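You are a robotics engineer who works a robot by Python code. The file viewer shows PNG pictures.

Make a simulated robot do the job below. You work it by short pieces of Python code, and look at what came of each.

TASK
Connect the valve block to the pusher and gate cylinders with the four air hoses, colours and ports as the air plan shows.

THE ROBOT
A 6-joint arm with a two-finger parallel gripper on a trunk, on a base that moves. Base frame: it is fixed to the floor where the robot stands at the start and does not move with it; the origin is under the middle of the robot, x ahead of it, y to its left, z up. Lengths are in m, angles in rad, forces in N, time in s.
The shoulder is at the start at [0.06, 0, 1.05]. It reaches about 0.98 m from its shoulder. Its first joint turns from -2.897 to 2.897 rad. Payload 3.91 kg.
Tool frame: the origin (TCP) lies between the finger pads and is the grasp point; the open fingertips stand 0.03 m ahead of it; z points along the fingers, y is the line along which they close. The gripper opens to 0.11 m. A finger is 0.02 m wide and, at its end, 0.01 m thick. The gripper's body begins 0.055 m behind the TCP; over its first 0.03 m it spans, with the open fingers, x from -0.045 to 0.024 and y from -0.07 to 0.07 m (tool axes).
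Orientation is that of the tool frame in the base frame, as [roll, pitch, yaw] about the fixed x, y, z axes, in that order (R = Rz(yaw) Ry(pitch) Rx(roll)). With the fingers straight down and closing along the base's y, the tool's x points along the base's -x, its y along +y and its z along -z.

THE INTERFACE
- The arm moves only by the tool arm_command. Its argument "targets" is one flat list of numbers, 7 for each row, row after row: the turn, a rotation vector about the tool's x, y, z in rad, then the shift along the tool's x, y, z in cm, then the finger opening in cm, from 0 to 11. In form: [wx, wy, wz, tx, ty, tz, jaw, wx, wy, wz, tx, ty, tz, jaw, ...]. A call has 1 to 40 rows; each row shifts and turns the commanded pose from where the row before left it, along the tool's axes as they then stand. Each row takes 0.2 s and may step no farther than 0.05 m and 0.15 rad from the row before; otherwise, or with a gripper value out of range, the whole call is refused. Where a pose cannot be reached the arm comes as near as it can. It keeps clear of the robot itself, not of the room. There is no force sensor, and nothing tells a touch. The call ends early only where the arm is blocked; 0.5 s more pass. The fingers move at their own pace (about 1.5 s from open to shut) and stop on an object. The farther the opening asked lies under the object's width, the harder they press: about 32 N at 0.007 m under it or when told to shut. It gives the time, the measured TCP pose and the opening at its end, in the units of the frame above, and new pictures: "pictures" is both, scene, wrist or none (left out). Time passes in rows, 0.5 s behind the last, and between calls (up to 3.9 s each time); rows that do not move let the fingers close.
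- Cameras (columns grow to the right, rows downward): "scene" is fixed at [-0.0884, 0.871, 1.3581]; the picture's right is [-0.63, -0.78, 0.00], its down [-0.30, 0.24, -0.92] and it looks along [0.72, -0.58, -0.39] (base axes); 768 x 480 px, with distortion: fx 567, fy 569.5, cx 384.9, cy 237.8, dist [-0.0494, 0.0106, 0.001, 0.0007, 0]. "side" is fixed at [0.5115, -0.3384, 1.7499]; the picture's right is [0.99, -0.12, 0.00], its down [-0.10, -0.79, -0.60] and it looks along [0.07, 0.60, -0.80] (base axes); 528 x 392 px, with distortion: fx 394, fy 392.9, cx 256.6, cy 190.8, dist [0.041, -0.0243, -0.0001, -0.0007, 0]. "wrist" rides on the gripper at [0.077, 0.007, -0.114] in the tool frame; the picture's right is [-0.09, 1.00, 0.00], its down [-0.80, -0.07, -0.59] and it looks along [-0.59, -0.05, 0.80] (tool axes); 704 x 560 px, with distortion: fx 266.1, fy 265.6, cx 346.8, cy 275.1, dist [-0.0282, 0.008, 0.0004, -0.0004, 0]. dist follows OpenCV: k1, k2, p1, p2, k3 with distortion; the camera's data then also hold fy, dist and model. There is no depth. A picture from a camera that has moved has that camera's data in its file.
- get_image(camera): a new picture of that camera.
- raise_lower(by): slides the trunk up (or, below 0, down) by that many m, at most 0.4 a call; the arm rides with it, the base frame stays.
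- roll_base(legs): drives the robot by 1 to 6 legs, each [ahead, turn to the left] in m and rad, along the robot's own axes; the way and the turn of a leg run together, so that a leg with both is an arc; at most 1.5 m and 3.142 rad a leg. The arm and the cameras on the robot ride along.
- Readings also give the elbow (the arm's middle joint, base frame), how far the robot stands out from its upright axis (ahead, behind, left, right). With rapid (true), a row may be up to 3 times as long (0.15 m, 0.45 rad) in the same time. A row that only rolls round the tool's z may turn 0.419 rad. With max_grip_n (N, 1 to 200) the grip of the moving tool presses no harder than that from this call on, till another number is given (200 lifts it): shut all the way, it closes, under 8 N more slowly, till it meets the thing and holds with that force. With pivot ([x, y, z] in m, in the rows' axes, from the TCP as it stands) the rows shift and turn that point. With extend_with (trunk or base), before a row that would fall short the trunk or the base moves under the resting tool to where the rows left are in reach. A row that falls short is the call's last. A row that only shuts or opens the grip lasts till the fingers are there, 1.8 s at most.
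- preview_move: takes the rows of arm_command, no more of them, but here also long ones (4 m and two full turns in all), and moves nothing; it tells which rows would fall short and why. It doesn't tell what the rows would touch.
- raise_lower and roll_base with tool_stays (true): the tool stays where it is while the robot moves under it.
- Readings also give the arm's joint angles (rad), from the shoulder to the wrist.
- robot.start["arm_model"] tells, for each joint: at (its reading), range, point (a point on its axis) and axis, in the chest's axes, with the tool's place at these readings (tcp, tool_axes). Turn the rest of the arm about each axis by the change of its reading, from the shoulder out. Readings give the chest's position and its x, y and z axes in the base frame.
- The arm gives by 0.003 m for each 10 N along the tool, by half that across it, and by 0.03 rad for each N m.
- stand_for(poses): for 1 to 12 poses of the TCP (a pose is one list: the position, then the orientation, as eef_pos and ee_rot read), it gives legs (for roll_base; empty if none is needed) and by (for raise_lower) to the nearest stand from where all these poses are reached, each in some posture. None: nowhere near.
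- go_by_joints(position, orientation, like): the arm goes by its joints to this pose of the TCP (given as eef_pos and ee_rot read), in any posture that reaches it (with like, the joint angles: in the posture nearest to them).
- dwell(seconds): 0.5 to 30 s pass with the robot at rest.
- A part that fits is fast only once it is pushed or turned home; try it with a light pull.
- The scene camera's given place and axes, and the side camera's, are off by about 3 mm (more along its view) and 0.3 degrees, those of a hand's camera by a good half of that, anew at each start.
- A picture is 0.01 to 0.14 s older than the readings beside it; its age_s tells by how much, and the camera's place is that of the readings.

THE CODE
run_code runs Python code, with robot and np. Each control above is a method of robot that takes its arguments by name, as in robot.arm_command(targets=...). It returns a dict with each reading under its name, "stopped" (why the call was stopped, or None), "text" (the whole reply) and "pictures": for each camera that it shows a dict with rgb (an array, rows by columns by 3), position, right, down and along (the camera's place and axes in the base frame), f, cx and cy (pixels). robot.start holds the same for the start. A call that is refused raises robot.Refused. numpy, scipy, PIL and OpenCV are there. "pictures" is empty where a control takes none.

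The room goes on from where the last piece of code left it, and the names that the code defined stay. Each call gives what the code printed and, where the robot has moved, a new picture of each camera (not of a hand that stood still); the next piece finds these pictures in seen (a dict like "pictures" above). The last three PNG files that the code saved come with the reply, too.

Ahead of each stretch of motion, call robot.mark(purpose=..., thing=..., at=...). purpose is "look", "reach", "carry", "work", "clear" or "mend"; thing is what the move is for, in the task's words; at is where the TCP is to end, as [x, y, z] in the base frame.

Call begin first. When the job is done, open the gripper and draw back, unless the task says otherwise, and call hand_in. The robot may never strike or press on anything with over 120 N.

Request:
begin()

```text
The code runs in /workdir/runs/start0.
time_s: 0.0
eef_pos: [0.3288, 0.2751, 1.1958]
ee_rot: [-3.141, -0.002, -3.141]
opening: 0.1098
joint angles: [-0.799, -0.052, 0.0, 1.861, 0.0, 1.333, 0.799]
elbow: [0.0724, 0.0126, 1.4551]
trunk travel left (down, up): [-0.475, 0.135]
robot x, y, heading: [0.0008, -0.0003, -0.001]
stands out: [0.384, 0.26, 0.346, 0.263]
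chest position: [-0.0006, -0.001, 1.0497]
chest axes: [[1.0, 0.0, 0.0], [0.0, 1.0, 0.0], [0.0, 0.0, 1.0]]
at 0 s; pictures: scene, wrist, side
```

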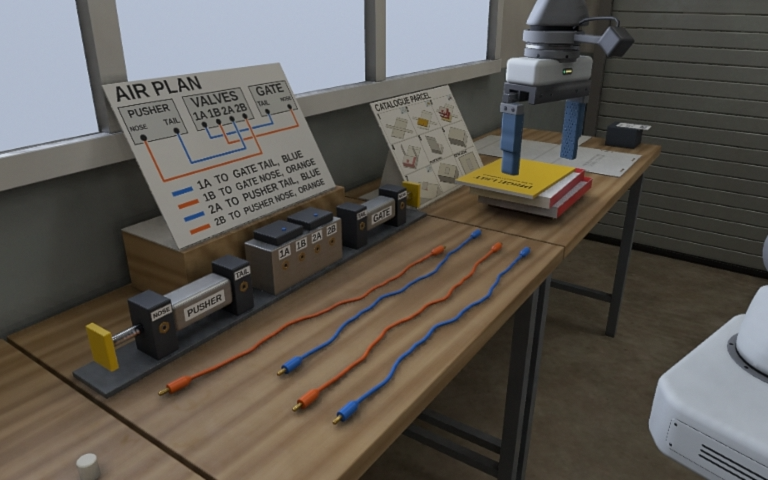

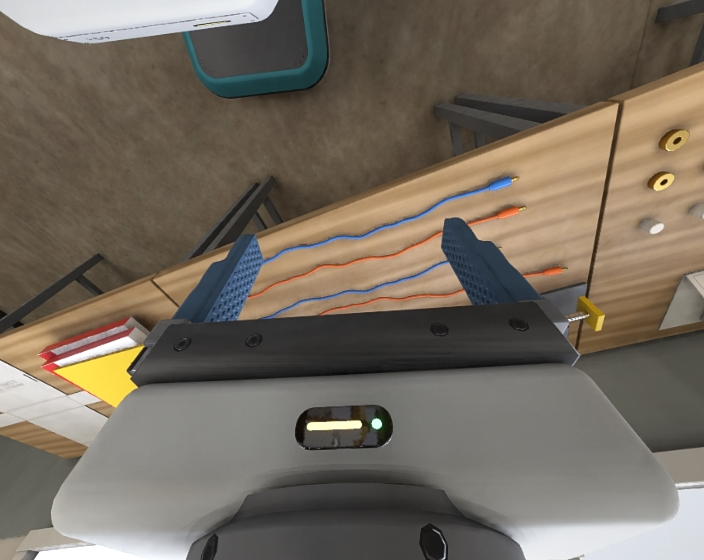

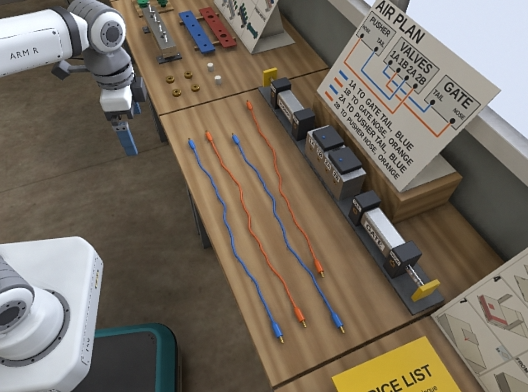

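```python
import cv2, json, os
from PIL import Image
S=robot.start
print({k:v for k,v in S.items() if k not in('pictures','text')})
print(S.get('text'))
for k,p in S['pictures'].items():
    print(k,{a:b for a,b in p.items() if a!='rgb'})
print(os.listdir('.'))
def crop(rgb,x0,y0,x1,y1,s,name):
    im=Image.fromarray(rgb[y0:y1,x0:x1]).resize((int((x1-x0)*s),int((y1-y0)*s)),Image.LANCZOS); im.save(name)
crop(S['pictures']['scene']['rgb'],60,40,440,420,3,'a.png')
crop(S['pictures']['side']['rgb'],160,0,528,392,3,'b.png')
```

```text
{'stopped': None, 'time_s': 0.0, 'eef_pos': [0.3288, 0.2751, 1.1958], 'ee_rot': [-3.141, -0.002, -3.141], 'opening': 0.1098, 'joint angles': [-0.799, -0.052, 0.0, 1.861, 0.0, 1.333, 0.799], 'elbow': [0.0724, 0.0126, 1.4551], 'trunk travel left (down, up)': [-0.475, 0.135], 'robot x, y, heading': [0.0008, -0.0003, -0.001], 'stands out': [0.384, 0.26, 0.346, 0.263], 'chest position': [-0.0006, -0.001, 1.0497], 'chest axes': [[1.0, 0.0, 0.0], [0.0, 1.0, 0.0], [0.0, 0.0, 1.0]], 'arm_model': {'at': [-0.79919, -0.05219, 0.0, 1.86104, 0.0, 1.33291, 0.79901], 'range': [[-2.86234, 2.86234], [-1.46608, 2.05949], [0.0, 0.0], [0.03491, 2.56563], [-2.86234, 2.86234], [-2.00713, 2.00713], [-3.00197, 3.00197]], 'point': [[0.06, 0.0, -0.1598], [0.06, -0.0001, 0.0002], [0.0556, -0.0045, 0.12], [0.0717, 0.012, 0.4016], [0.1582, 0.1009, 0.4104], [0.3287, 0.2761, 0.3511], [0.3287, 0.2761, 0.2811]], 'axis': [[0.0, 0.0, -1.0], [-0.7168, 0.6973, 0.0], [0.0, 0.0, 0.0], [-0.7168, 0.6973, 0.0], [0.6777, 0.6966, -0.2356], [-0.7168, 0.6973, 0.0], [0.0001, 0.0, -1.0]], 'slides': [False, False, False, False, False, False, False], 'tcp': [0.3287, 0.2761, 0.1461], 'tool_axes': [[-1.0, -0.0001, -0.0001], [-0.0001, 1.0, 0.0], [0.0001, 0.0, -1.0]]}}
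time_s: 0.0
eef_pos: [0.3288, 0.2751, 1.1958]
ee_rot: [-3.141, -0.002, -3.141]
opening: 0.1098
joint angles: [-0.799, -0.052, 0.0, 1.861, 0.0, 1.333, 0.799]
elbow: [0.0724, 0.0126, 1.4551]
trunk travel left (down, up): [-0.475, 0.135]
robot x, y, heading: [0.0008, -0.0003, -0.001]
stands out: [0.384, 0.26, 0.346, 0.263]
chest position: [-0.0006, -0.001, 1.0497]
chest axes: [[1.0, 0.0, 0.0], [0.0, 1.0, 0.0], [0.0, 0.0, 1.0]]
scene {'position': array([-0.0884,  0.871 ,  1.3581]), 'right': array([-0.6295, -0.777 ,  0.    ]), 'down': array([-0.2996,  0.2427, -0.9227]), 'along': array([ 0.717 , -0.5808, -0.3856]), 'f': 567.0, 'cx': 384.9, 'cy': 237.8, 'fy': 569.5, 'dist': array([-0.0494,  0.0106,  0.001 ,  0.0007,  0.    ]), 'model': 'radial', 'age_s': 0.024}
wrist {'position': array([0.2545, 0.2815, 1.3114]), 'right': array([ 8.730e-02,  9.962e-01, -7.000e-04]), 'down': array([ 0.8013, -0.0698,  0.5942]), 'along': array([ 0.5919, -0.0524, -0.8043]), 'f': 266.1, 'cx': 346.8, 'cy': 275.1, 'fy': 265.6, 'dist': array([-0.0282,  0.008 ,  0.0004, -0.0004,  0.    ]), 'model': 'radial', 'age_s': 0.03}
side {'position': array([ 0.5115, -0.3384,  1.7499]), 'right': array([ 0.9923, -0.1239,  0.    ]), 'down': array([-0.099 , -0.7924, -0.6019]), 'along': array([ 0.0746,  0.5972, -0.7986]), 'f': 394.0, 'cx': 256.6, 'cy': 190.8, 'fy': 392.9, 'dist': array([ 0.041 , -0.0243, -0.0001, -0.0007,  0.    ]), 'model': 'radial', 'age_s': 0.044}
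['now.json', '.link', '.new', '.mark', '.shown', 'printed.txt', 'pics']
at 0 s; pictures: a.png, b.png
```

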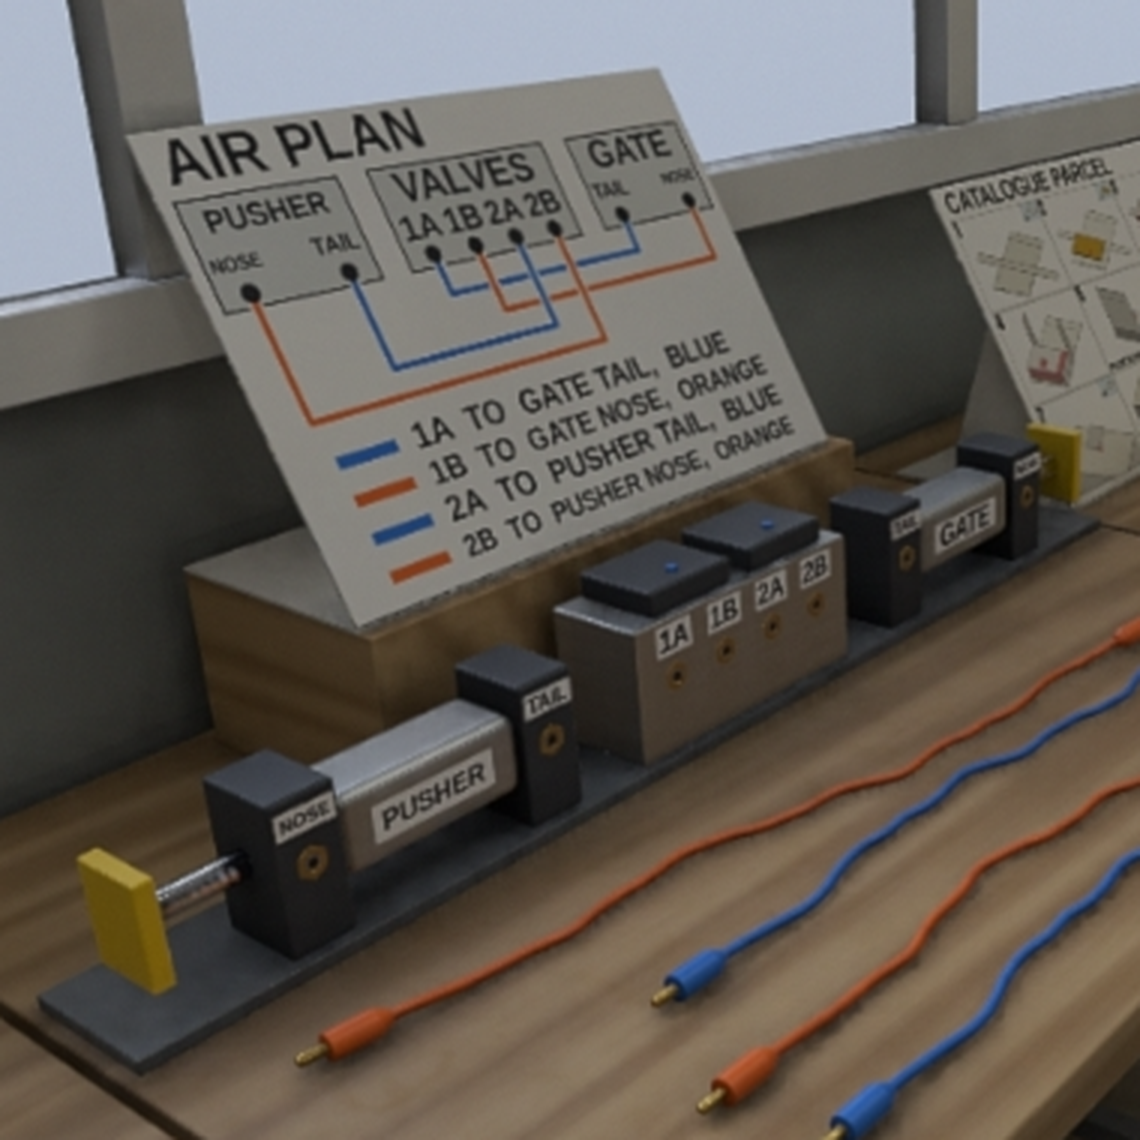

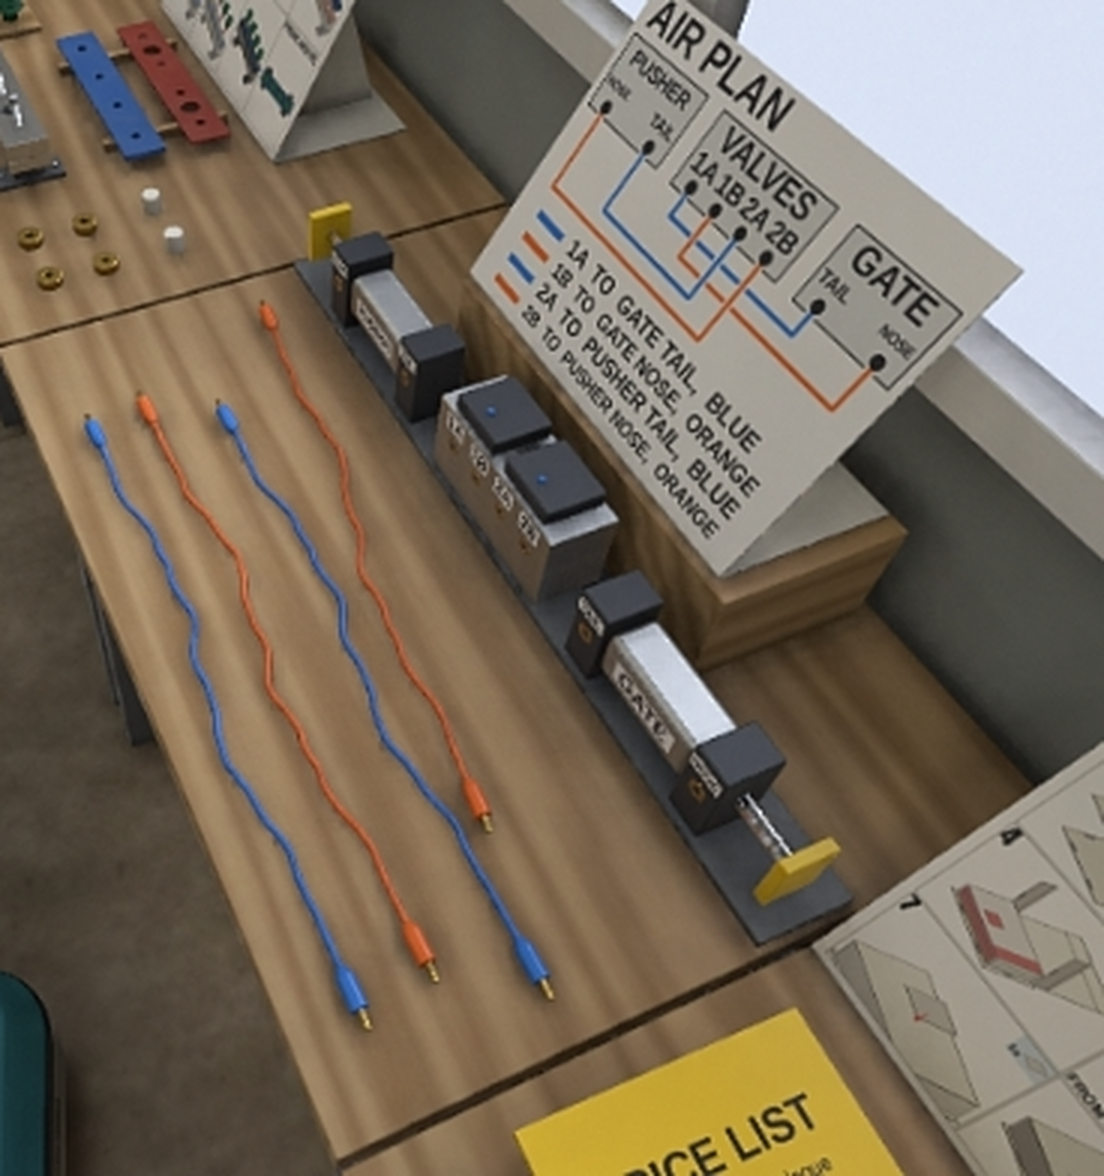

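```python
from scipy.spatial.transform import Rotation as Rot
from scipy.optimize import least_squares
np.set_printoptions(precision=4,suppress=True,linewidth=160)
def avg(cam,n=6):
    ps=[robot.get_image(camera=cam)['pictures'][cam] for i in range(n)]
    p=dict(ps[-1]); p['rgb']=np.mean([q['rgb'].astype(float) for q in ps],0).round().astype(np.uint8); return p
sc0=avg('scene');sd0=avg('side');wr0=avg('wrist')
def Kd(p): return np.array([[p['f'],0,p['cx']],[0,p['fy'],p['cy']],[0,0,1.]]),np.array(p['dist'],float)
def Rc(p):
    R=np.array([p['right'],p['down'],p['along']],float)
    U,s,V=np.linalg.svd(R); return U@V
def proj(p,X):
    X=np.atleast_2d(np.array(X,float)); Y=(X-p['position'])@Rc(p).T
    K,d=Kd(p)
    uv,_=cv2.projectPoints(Y,np.zeros(3),np.zeros(3),K,d); return uv.reshape(-1,2)
def ray(p,uv):
    K,d=Kd(p)
    n=cv2.undistortPointsIter(np.array(uv,float).reshape(1,1,2),K,d,None,None,(3,50,1e-9)).ravel()
    v=Rc(p).T@np.array([n[0],n[1],1]); return v/np.linalg.norm(v)
def onz(p,uv,z):
    v=ray(p,uv); return p['position']+v*(z-p['position'][2])/v[2]
def tri(obs):
    A=np.zeros((3,3));b=np.zeros(3)
    for p,uv in obs:
        v=ray(p,uv);M=np.eye(3)-np.outer(v,v);A+=M;b+=M@p['position']
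    X=np.linalg.solve(A,b)
    return X,[ (proj(p,X)[0]-uv).round(2) for p,uv in obs]
def tiles(rgb,pts,r=16,s=10,name='a.png',cols=4,gain=1.0,marks=None):
    ims=[]
    for i,(u,v) in enumerate(pts):
        u=int(round(u));v=int(round(v))
        pad=cv2.copyMakeBorder(rgb,r,r,r,r,cv2.BORDER_CONSTANT)
        t=pad[v:v+2*r,u:u+2*r]
        t=cv2.resize(np.clip(t*gain,0,255).astype(np.uint8),None,fx=s,fy=s,interpolation=cv2.INTER_CUBIC)
        cv2.putText(t,f'{u-r},{v-r}',(2,14),0,0.5,(255,255,0),1)
        if marks is not None:
            for m in np.atleast_2d(marks):
                q=(int((m[0]-(u-r)+.5)*s),int((m[1]-(v-r)+.5)*s))
                cv2.drawMarker(t,q,(0,255,0),cv2.MARKER_CROSS,9,1)
        ims.append(t)
    while len(ims)%cols: ims.append(ims[0]*0)
    Image.fromarray(np.vstack([np.hstack(ims[i:i+cols]) for i in range(0,len(ims),cols)])).save(name)
ports_sc=[(164,327),(244,286),(285,265),(302,256),(317,248),(332,241),(362,226),(402,205)]
tiles(sc0['rgb'],ports_sc,r=14,s=10,name='a.png',gain=1.8)
ports_sd=[(273,99),(295,124),(310,150),(318,160),(327,171),(335,183),(355,211),(393,264)]
tiles(sd0['rgb'],ports_sd,r=14,s=10,name='b.png',gain=1.8)
for a,b in zip(ports_sc,ports_sd): print(tri([(sc0,a),(sd0,b)]))
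```

```text
(array([0.6928, 0.6669, 0.902 ]), [array([1.83, 1.55]), array([ 0.52, -1.  ])])
(array([0.7334, 0.5199, 0.9137]), [array([-2.27, -1.93]), array([-0.88,  1.45])])
(array([0.7622, 0.4192, 0.9087]), [array([0.12, 0.1 ]), array([ 0.05, -0.08])])
(array([0.7753, 0.3756, 0.9105]), [array([-0.36, -0.29]), array([-0.18,  0.26])])
(array([0.7909, 0.3323, 0.9102]), [array([-0.58, -0.46]), array([-0.3 ,  0.43])])
(array([0.8028, 0.2887, 0.9095]), [array([-0.56, -0.44]), array([-0.31,  0.44])])
(array([0.8306, 0.1922, 0.9099]), [array([-0.73, -0.54]), array([-0.47,  0.61])])
(array([0.8779, 0.037 , 0.9099]), [array([-0.39, -0.27]), array([-0.31,  0.37])])
at 0 s; pictures: a.png, b.png
```

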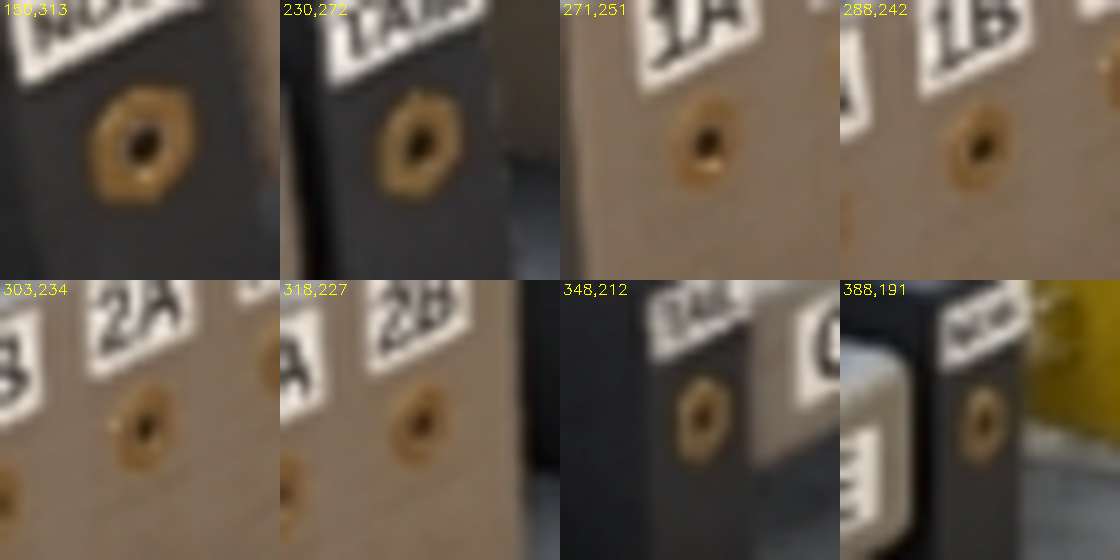

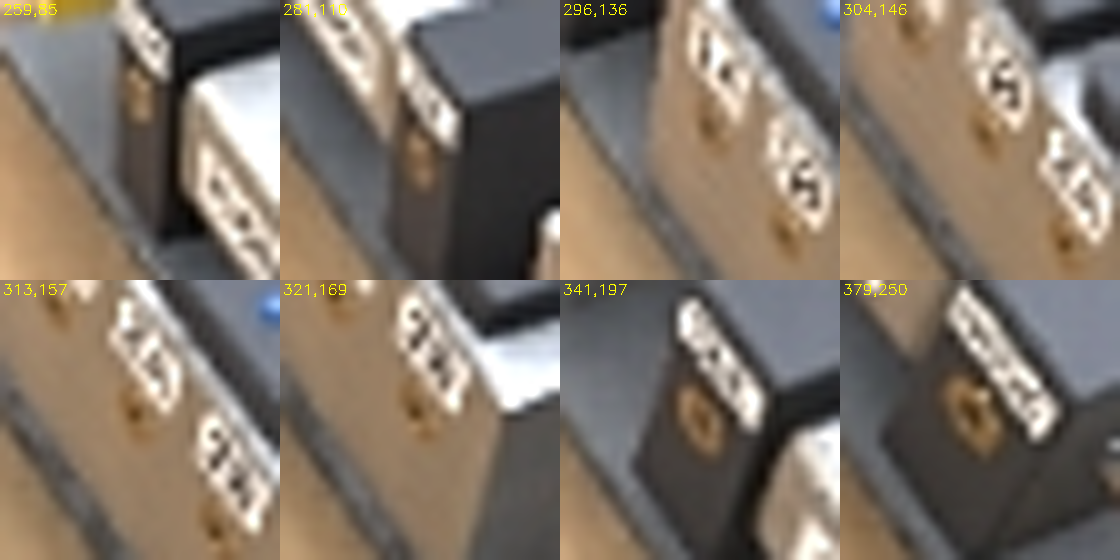

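```python
names=['Pn','Pt','1A','1B','2A','2B','Gt','Gn']
ports_sc=[(163.8,327.1),(243.5,286.1),(285.4,265.0),(301.7,256.2),(317.1,248.2),(331.7,240.8),(361.8,225.4),(401.8,204.6)]
ports_sd=[(272.3,94.0),(294.5,125.5),(310.7,147.8),(318.2,158.9),(326.0,169.7),(334.2,181.3),(354.5,210.5),(391.5,262.6)]
P0={}
for n,a,b in zip(names,ports_sc,ports_sd):
    X,e=tri([(sc0,a),(sd0,b)]);P0[n]=X;print(n,X,e)
A=np.array([P0[n] for n in names]);m=A.mean(0);U,s,V=np.linalg.svd(A-m);print(V,(A-m)@V.T)
pl_sc=[(175,386),(290,366),(306,400),(345,412),(438,250),(476,233),(496,247),(524,251)]
pl_sd=[(249,104),(235,138),(209,135),(191,143),(319,268),(338,323),(300,316),(278,332)]
tiles(sc0['rgb'],pl_sc,r=20,s=8,name='a.png',gain=1.5)
tiles(sd0['rgb'],pl_sd,r=20,s=8,name='b.png',gain=1.3)
```

```text
Pn [0.688  0.6724 0.9112] [array([-1.43, -1.24]), array([-0.41,  0.79])]
Pt [0.7333 0.519  0.9114] [array([-1.12, -0.95]), array([-0.43,  0.71])]
1A [0.7624 0.4211 0.9116] [array([-1.34, -1.11]), array([-0.61,  0.94])]
1B [0.7754 0.3774 0.9115] [array([-0.91, -0.74]), array([-0.44,  0.66])]
2A [0.7878 0.3348 0.9122] [array([-0.95, -0.76]), array([-0.49,  0.71])]
2B [0.8003 0.2918 0.9122] [array([-0.92, -0.72]), array([-0.51,  0.71])]
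Gt [0.8295 0.1932 0.9116] [array([-0.57, -0.43]), array([-0.37,  0.48])]
Gn [0.8748 0.04   0.9123] [array([-0.3 , -0.21]), array([-0.24,  0.29])]
[[ 0.2832 -0.9591  0.0016]
 [-0.1006 -0.028   0.9945]
 [ 0.9538  0.2818  0.1044]] [[-0.3297 -0.     -0.0001]
 [-0.1697 -0.     -0.0001]
 [-0.0676 -0.      0.0001]
 [-0.022  -0.0002  0.0002]
 [ 0.0223  0.0004  0.0001]
 [ 0.0671  0.0004 -0.0001]
 [ 0.17   -0.0004 -0.0001]
 [ 0.3297  0.     -0.    ]]
at 0 s; pictures: a.png, b.png
```

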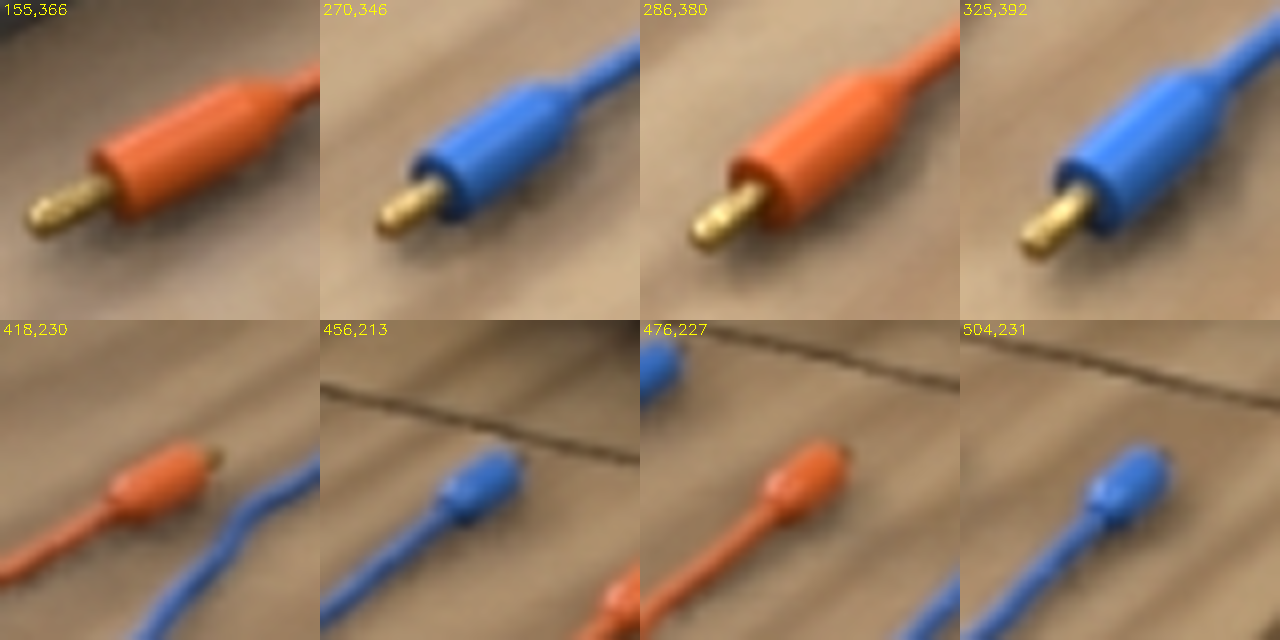

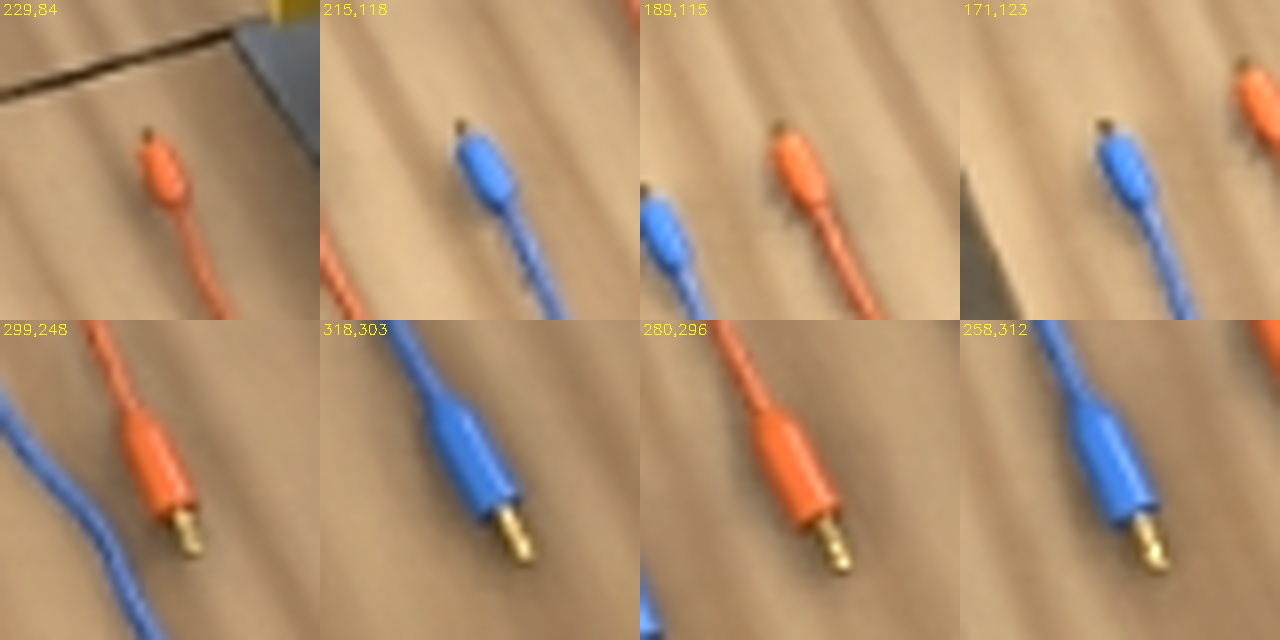

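```python
PL={
'O1L':dict(tip=((159.5,392.75),(246.9,100.3)),end=((190.5,377.4),(250.8,109.8)),face=(sc0,(168.5,388.6))),
'B1L':dict(tip=((278.0,373.3),(232.1,133.4)),end=((301.4,357.6),(238,143.8)),face=(sc0,(284.3,369))),
'O2L':dict(tip=((293.8,408.9),(205.9,130.5)),end=((318.6,389.8),(210.8,140.5)),face=(sc0,(300.5,403.5))),
'B2L':dict(tip=((334,421.9),(188.5,138.4)),end=((357.6,401.8),(193.6,148.8)),face=(sc0,(340.3,416.3))),
'O1R':dict(tip=((444.4,246.8),(322.5,276)),end=((431.3,253),(315.1,258.5)),face=(sd0,(321,271.6))),
'B1R':dict(tip=((480.8,229.9),(343,331.6)),end=((471.1,236.5),(332.1,311.5)),face=(sd0,(340.4,326.3))),
'O2R':dict(tip=((501.1,243),(304.8,325.9)),end=((492,250.3),(295.1,306.1)),face=(sd0,(302.3,320.5))),
'B2R':dict(tip=((529.1,247.4),(282.1,341.8)),end=((520.6,255.5),(273.1,320.9)),face=(sd0,(279.8,336.1))),
}
C0=m.copy(); es=np.array([0.2832,-0.9591,0]);es/=np.linalg.norm(es); en=np.array([-es[1],es[0],0]); ez=np.array([0,0,1.])
def B(X): X=np.array(X);return np.array([(X-C0)@es,(X-C0)@en,X[...,2]]).T
def W(s,n,z): return np.array([C0[0],C0[1],0])+s*es+n*en+z*ez
for k,d in PL.items():
    t,e1=tri([(sc0,d['tip'][0]),(sd0,d['tip'][1])]);e,e2=tri([(sc0,d['end'][0]),(sd0,d['end'][1])])
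    f=onz(d['face'][0],d['face'][1],(t[2]+e[2])/2)
    d['T']=t;d['E']=e
    print(k,t,e,'|',B(t),B(e),'len',np.linalg.norm(t-e).round(4),'ang',np.degrees(np.arctan2(*(t-e)[[1,0]])).round(1),e1[0],e2[0])
print(C0,es,en,np.degrees(np.arctan2(en[1],en[0])))
crop(sc0['rgb'],60,180,440,420,4,'a.png')
crop(wr0['rgb'],400,150,640,350,5,'b.png')
```

```text
O1L [0.6084 0.7143 0.8589] [0.6163 0.6662 0.8582] | [-0.3924 -0.0645  0.8589] [-0.344  -0.0706  0.8582] len 0.0488 ang 99.3 [-1.38 -1.09] [-1.22 -0.96]
B1L [0.5442 0.5621 0.8592] [0.5581 0.5144 0.8588] | [-0.2647 -0.1692  0.8592] [-0.215  -0.1694  0.8588] len 0.0497 ang 106.2 [-1.3  -0.91] [-1.53 -1.06]
O2L [0.462  0.5848 0.8593] [0.4748 0.5375 0.8602] | [-0.3097 -0.2416  0.8593] [-0.2607 -0.2427  0.8602] len 0.049 ang 105.1 [-1.78 -1.18] [-1.92 -1.23]
B2L [0.4067 0.5571 0.8592] [0.4205 0.5098 0.8593] | [-0.2989 -0.3025  0.8592] [-0.2495 -0.3026  0.8593] len 0.0493 ang 106.4 [-1.45 -0.87] [-1.91 -1.12]
O1R [0.72   0.0492 0.8589] [0.7118 0.0967 0.8604] | [ 0.277  -0.1459  0.8589] [ 0.2291 -0.1403  0.8604] len 0.0483 ang -80.2 [-0.65 -0.35] [-0.72 -0.41]
B1R [ 0.7351 -0.0862  0.8597] [ 0.7221 -0.039   0.8594] | [ 0.4111 -0.1698  0.8597] [ 0.3623 -0.1688  0.8594] len 0.0489 ang -74.7 [-0.51 -0.24] [-0.51 -0.25]
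O2R [ 0.6537 -0.0635  0.8593] [ 0.6401 -0.0166  0.8596] | [ 0.3663 -0.2413  0.8593] [ 0.3175 -0.2411  0.8596] len 0.0489 ang -73.8 [-0.51 -0.21] [-0.72 -0.31]
B2R [ 0.5977 -0.0913  0.8599] [ 0.5844 -0.044   0.859 ] | [ 0.3771 -0.303   0.8599] [ 0.328  -0.3023  0.859 ] len 0.0491 ang -74.3 [-0.49 -0.17] [-0.86 -0.32]
[0.7814 0.3562 0.9118] [ 0.2832 -0.9591  0.    ] [0.9591 0.2832 0.    ] 16.45064908381283
at 0 s; pictures: a.png, b.png
```

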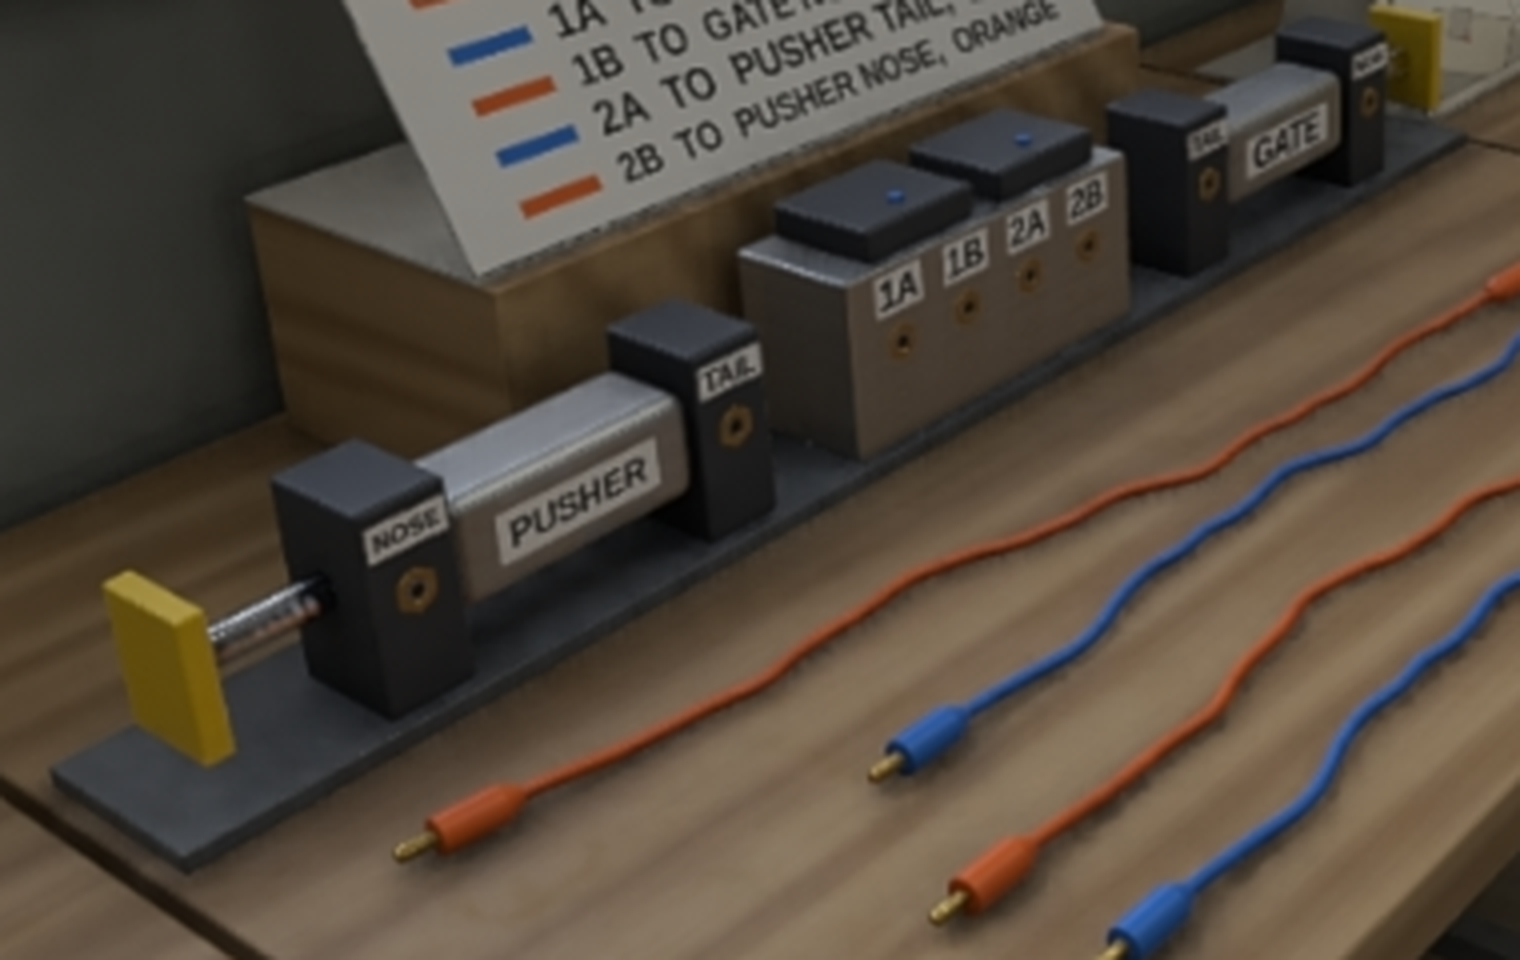

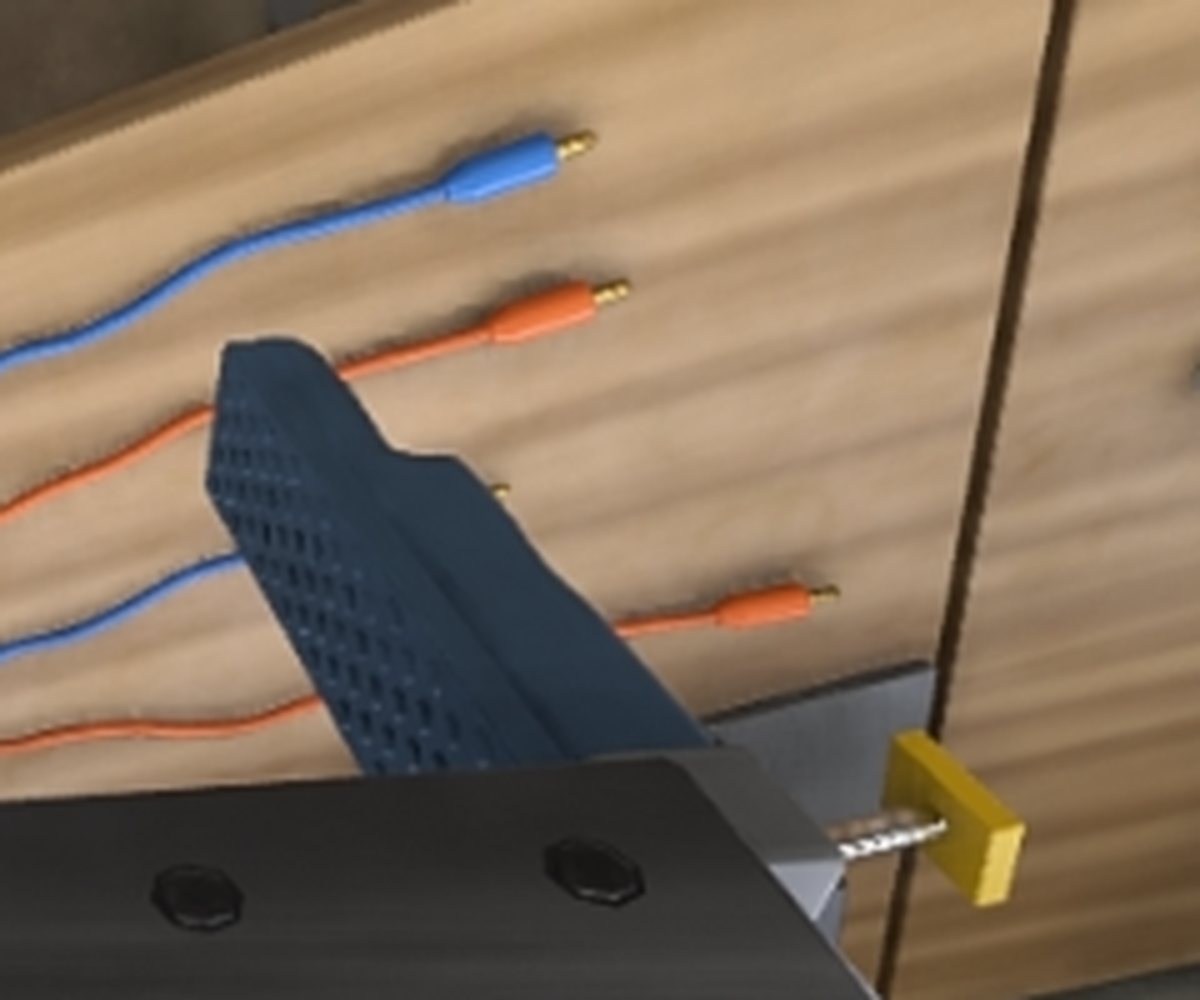

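```python
zt=0.852
print('edge',[B(onz(sd0,uv,zt)) for uv in [(161,116),(273,386)]],[B(onz(sc0,uv,zt)) for uv in [(563,246),(340,472)]])
print('base wr',[onz(wr0,uv,z) for z in (0.2,0.3) for uv in [(215,97),(310,87),(328,60),(186,50)]])
print('base sd',[onz(sd0,uv,z) for z in (0.2,0.3) for uv in [(160,325),(178,345),(178,390)]])
print('chest',tri([(sc0,(652,420)),(sd0,(85,240))]))
print('legs', [B(onz(wr0,uv,0)) for uv in [(440,105),(462,97),(272,178),(100,257)]], B(onz(sd0,(207,247),0)))
for nm,uv in [('board bl',((180,248),(317,91))),('board br',((335,186),(400,192))),('board tr',((279,63),(501,90))),('valve tl',((272,251),(308,131))),('valve tr',((340,218),(337,184)))]:
    X,e=tri([(sc0,uv[0]),(sd0,uv[1])]);print(nm,B(X),e)
def Rtool(d):
    d=np.array(d,float);d/=np.linalg.norm(d); x=-d; z=np.array([0,0,-1.]); z=z-x*(x@z); z/=np.linalg.norm(z); return np.array([x,np.cross(z,x),z]).T
def pose(p,R): return list(map(float,p))+list(map(float,Rot.from_matrix(R).as_euler('xyz')))
ps=[pose(W(s,-0.015,0.936),Rtool(en)) for s in(-.33,.33,0)]
for k,d in PL.items():
    a=d['T']-d['E'];a[2]=0;a/=np.linalg.norm(a);ps.append(pose(d['E']+a*0.02+[0,0,0.024],Rtool(a)))
print(robot.stand_for(poses=ps))
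crop(wr0['rgb'],0,0,704,350,2,'b.png')
```

```text
edge [array([-0.4428, -0.351 ,  0.852 ]), array([ 0.4467, -0.3561,  0.852 ])] [array([ 0.4456, -0.3583,  0.852 ]), array([-0.3557, -0.3599,  0.852 ])]
base wr [array([ 0.2559, -0.1837,  0.2   ]), array([0.2585, 0.1535, 0.2   ]), array([0.1908, 0.2246, 0.2   ]), array([ 0.1225, -0.2299,  0.2   ]), array([ 0.2558, -0.1418,  0.3   ]), array([0.2581, 0.1651, 0.3   ]), array([0.1965, 0.2297, 0.3   ]), array([ 0.1344, -0.1838,  0.3   ])]
base sd [array([0.2015, 0.2157, 0.2   ]), array([0.2709, 0.1311, 0.2   ]), array([ 0.2709, -0.0231,  0.2   ]), array([0.2215, 0.18  , 0.3   ]), array([0.2864, 0.1008, 0.3   ]), array([ 0.2864, -0.0435,  0.3   ])]
chest (array([0.1414, 0.2283, 0.8564]), [array([4.09, 0.73]), array([ 1.98, -0.78])])
legs [array([-0.4122, -0.3102,  0.    ]), array([-0.5027, -0.306 ,  0.    ]), array([ 0.4005, -0.3033,  0.    ]), array([ 1.5924, -0.2858,  0.    ])] [-0.3942 -0.2976  0.    ]
board bl [-0.2175  0.0949  0.9758] [array([-0.96, -0.93]), array([-0.33,  0.69])]
board br [0.1995 0.0957 0.9756] [array([-0.55, -0.48]), array([-0.39,  0.56])]
board tr [0.1994 0.2454 1.2346] [array([-0.59, -0.86]), array([-0.58,  1.08])]
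valve tl [-0.097   0.0019  0.9508] [array([-1.73, -1.51]), array([-0.75,  1.24])]
valve tr [ 0.095  -0.0092  0.949 ] [array([2.37, 1.85]), array([ 1.35, -1.93])]
{'stopped': None, 'text': 'legs: [[0.0, 0.785], [0.3182, 0.0], [0.0, -0.785]]\nby: 0.1', 'legs': [[0.0, 0.785], [0.3182, 0.0], [0.0, -0.785]], 'by': 0.1, 'pictures': {}}
at 0 s; pictures: scene, wrist, side, b.png
```

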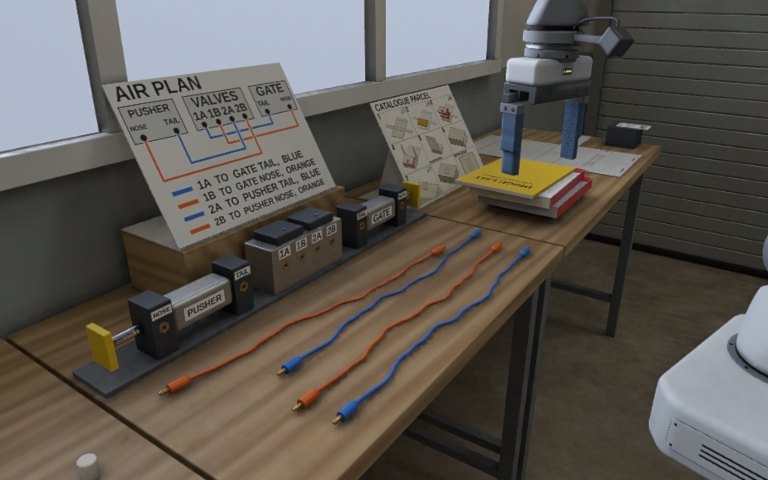

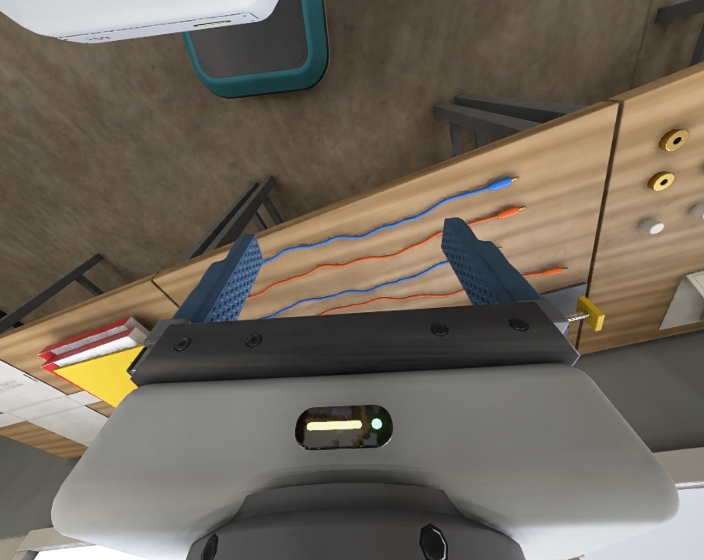

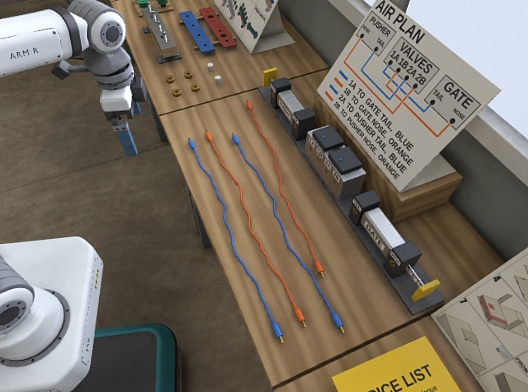

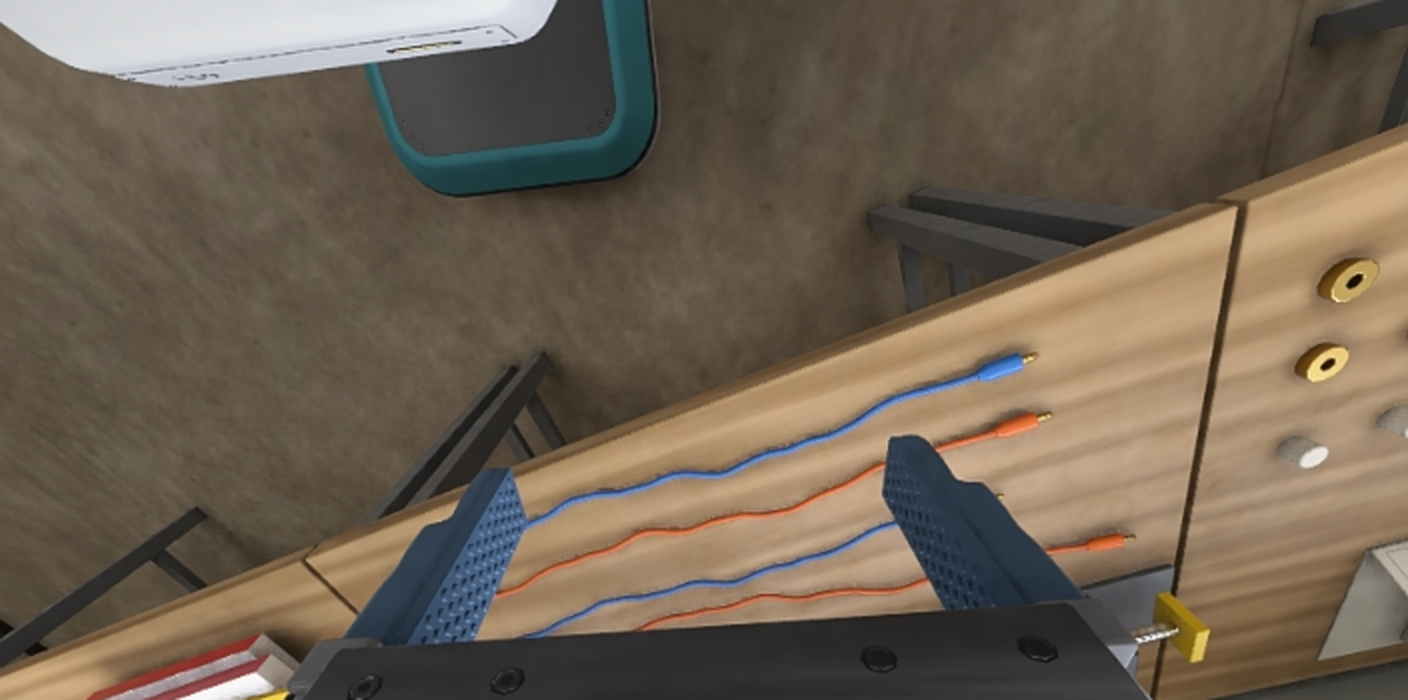

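```python
LOG=[]
def Tof(r):
    return np.array(r['eef_pos'],float),Rot.from_euler('xyz',r['ee_rot']).as_matrix()
def mount(p,r):
    t,R=Tof(r); return R.T@(p['position']-t), Rc(p)@R
print(mount(wr0,S))
LOG.append(dict(r={k:v for k,v in S.items() if k!='pictures'},wr=wr0,sc=sc0,sd=sd0,name='start'))
h=0.33;c=np.array([0.166,0.123]);e=c+np.array([[np.cos(h),-np.sin(h)],[np.sin(h),np.cos(h)]])@np.array([0.3288,0.2751])
robot.mark(purpose='reach',thing='blue air hose',at=[float(e[0]),float(e[1]),1.196])
r=robot.roll_base(legs=[[0,0.95],[0.21,-0.62]])
print(r['text'])
last=r
```

```text
(array([ 0.0745,  0.0064, -0.1155]), array([[-0.0879,  0.9961, -0.0001],
       [-0.8   , -0.0706, -0.5958],
       [-0.5935, -0.0523,  0.8032]]))
time_s: 5.2
eef_pos: [0.3817, 0.5071, 1.1962]
ee_rot: [-3.139, -0.001, -2.81]
opening: 0.1098
joint angles: [-0.801, -0.052, 0.0, 1.861, -0.002, 1.333, 0.801]
elbow: [0.2234, 0.1762, 1.4509]
trunk travel left (down, up): [-0.475, 0.135]
robot x, y, heading: [0.1552, 0.1388, 0.336]
stands out: [0.384, 0.26, 0.346, 0.263]
chest position: [0.16, 0.1387, 1.0496]
chest axes: [[0.9453, 0.3263, -0.0002], [-0.3263, 0.9453, -0.0001], [0.0002, 0.0001, 1.0]]
at 5 s; pictures: scene, wrist, side
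```

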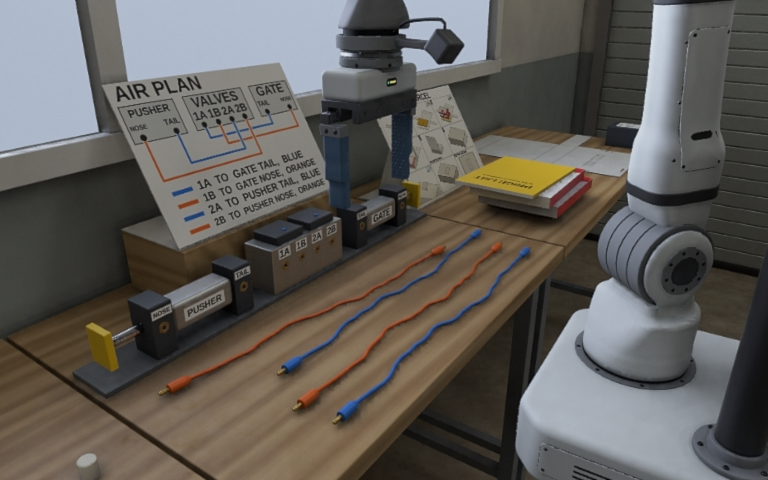

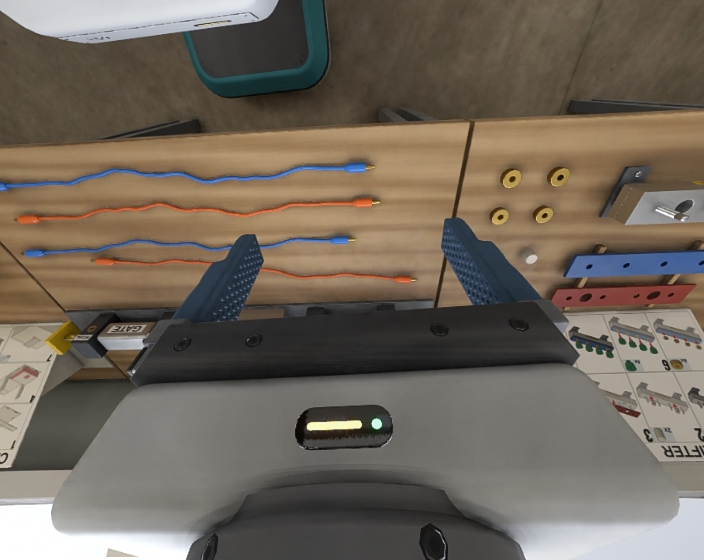

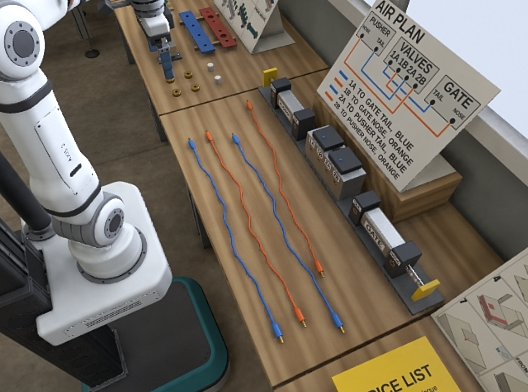

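```python
def snap(name,r,cams=('wrist','scene','side'),n=4):
    d=dict(r={k:v for k,v in r.items() if k!='pictures'},name=name)
    for c,k in (('wrist','wr'),('scene','sc'),('side','sd')):
        if c in cams: d[k]=avg(c,n)
    LOG.append(d); return d
L1=snap('stand',last)
print(mount(L1['wr'],last))
g=robot.get_image(camera='wrist');print(g['text'],g.keys())
wr1=L1['wr']
mk=np.vstack([proj(wr1,d[k]) for d in PL.values() for k in 'TE'])
tiles(wr1['rgb'],[proj(wr1,(d['T']+d['E'])/2)[0] for d in PL.values()],r=22,s=8,name='a.png',marks=mk)
t,R=Tof(last)
fc=[t+R@np.array([x,y,0.03]) for x in(-.01,.01) for y in(-.065,-.055,.055,.065)]
tiles(L1['sc']['rgb'],proj(L1['sc'],[fc[1],fc[2]]),r=25,s=10,name='b.png',marks=proj(L1['sc'],fc),cols=2,gain=1.5)
tiles(wr1['rgb'],proj(wr1,[fc[1],fc[2]]),r=35,s=8,name='c.png',marks=proj(wr1,fc),cols=2,gain=1.5)
```

```text
(array([ 0.0793,  0.006 , -0.1132]), array([[-0.087 ,  0.9962, -0.0018],
       [-0.8005, -0.071 , -0.5951],
       [-0.593 , -0.0503,  0.8036]]))
taken dict_keys(['stopped', 'text', 'taken', 'pictures'])
Traceback (most recent call last):
  File "code7", line 12, in <module>
    tiles(wr1['rgb'],[proj(wr1,(d['T']+d['E'])/2)[0] for d in PL.values()],r=22,s=8,name='a.png',marks=mk)
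    ~~~~~^^^^^^^^^^^^^^^^^^^^^^^^^^^^^^^^^^^^^^^^^^^^^^^^^^^^^^^^^^^^^^^^^^^^^^^^^^^^^^^^^^^^^^^^^^^^^^^^^
  File "code2", line 35, in tiles
    t=cv2.resize(np.clip(t*gain,0,255).astype(np.uint8),None,fx=s,fy=s,interpolation=cv2.INTER_CUBIC)
cv2.error: OpenCV(4.12.0) /io/opencv/modules/imgproc/src/resize.cpp:4208: error: (-215:Assertion failed) !ssize.empty() in function 'resize'
at 5 s; pictures: none, as the robot has not moved
```

```python
for p in (S['pictures']['wrist'],wr0,seen['wrist'],wr1,g['pictures']['wrist']):
    print(p['position'],p['right'],p['down'],p['along'],p['age_s'])
print(g['taken'])
AM=S['arm_model']
def FK(q):
    T=np.eye(4)
    for i in range(7):
        a=np.array(AM['axis'][i],float)
        if np.linalg.norm(a)<.5: continue
        a/=np.linalg.norm(a);R=Rot.from_rotvec(a*(q[i]-AM['at'][i])).as_matrix();p=np.array(AM['point'][i])
        M=np.eye(4);M[:3,:3]=R;M[:3,3]=p-R@p;T=T@M
    E=np.eye(4);E[:3,:3]=np.array(AM['tool_axes']).T;E[:3,3]=AM['tcp'];return T@E
for r in (S,last):
    T=FK(r['joint angles']);Rch=np.array(r['chest axes']).T
    print('fk',Rch@T[:3,3]+r['chest position'],'read',r['eef_pos'],'from cam',)
for p in (wr0,wr1):
    Rm=mount(wr0,S)[1];Rt=Rc(p).T@Rm
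    print(p['position']-Rt@np.array([0.077,0.007,-0.114]))
print(open('now.json').read()[:1500])
ks=[k for k in PL if k!='B2R']
mk=np.vstack([proj(wr1,d[k]) for d in PL.values() for k in 'TE'])
tiles(wr1['rgb'],[proj(wr1,(PL[k]['T']+PL[k]['E'])/2)[0] for k in ks],r=22,s=8,name='a.png',marks=mk)
t,R=Tof(last)
fc=[t+R@np.array([x,y,0.03]) for x in(-.01,.01) for y in(-.065,-.055,.055,.065)]
tiles(L1['sc']['rgb'],proj(L1['sc'],[fc[1],fc[2]]),r=25,s=10,name='b.png',marks=proj(L1['sc'],fc),cols=2,gain=1.5)
tiles(wr1['rgb'],proj(wr1,[fc[1],fc[2]]),r=35,s=8,name='c.png',marks=proj(wr1,fc),cols=2,gain=1.5)
```

```text
[0.2545 0.2815 1.3114] [ 0.0873  0.9962 -0.0007] [ 0.8013 -0.0698  0.5942] [ 0.5919 -0.0524 -0.8043] 0.03
[0.2545 0.2815 1.3114] [ 0.0873  0.9962 -0.0007] [ 0.8013 -0.0698  0.5942] [ 0.5919 -0.0524 -0.8043] 0.03
[0.3048 0.4873 1.3095] [-0.242   0.9703 -0.0008] [0.78   0.1951 0.5945] [ 0.577   0.1432 -0.8041] 0.035
[0.3048 0.4873 1.3095] [-0.242   0.9703 -0.0008] [0.78   0.1951 0.5945] [ 0.577   0.1432 -0.8041] 0.035
[0.3048 0.4873 1.3095] [-0.242   0.9703 -0.0008] [0.78   0.1951 0.5945] [ 0.577   0.1432 -0.8041] 0.035

fk [0.3282 0.2751 1.1957] read [0.3288, 0.2751, 1.1958] from cam
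fk [0.3804 0.5071 1.1955] read [0.3817, 0.5071, 1.1962] from cam
[0.3313 0.2745 1.1973]
[0.3797 0.5057 1.1954]
{"scene": "pics/023_scene", "wrist": "pics/023_wrist", "side": "pics/023_side"}
at 5 s; pictures: a.png, b.png, c.png
```

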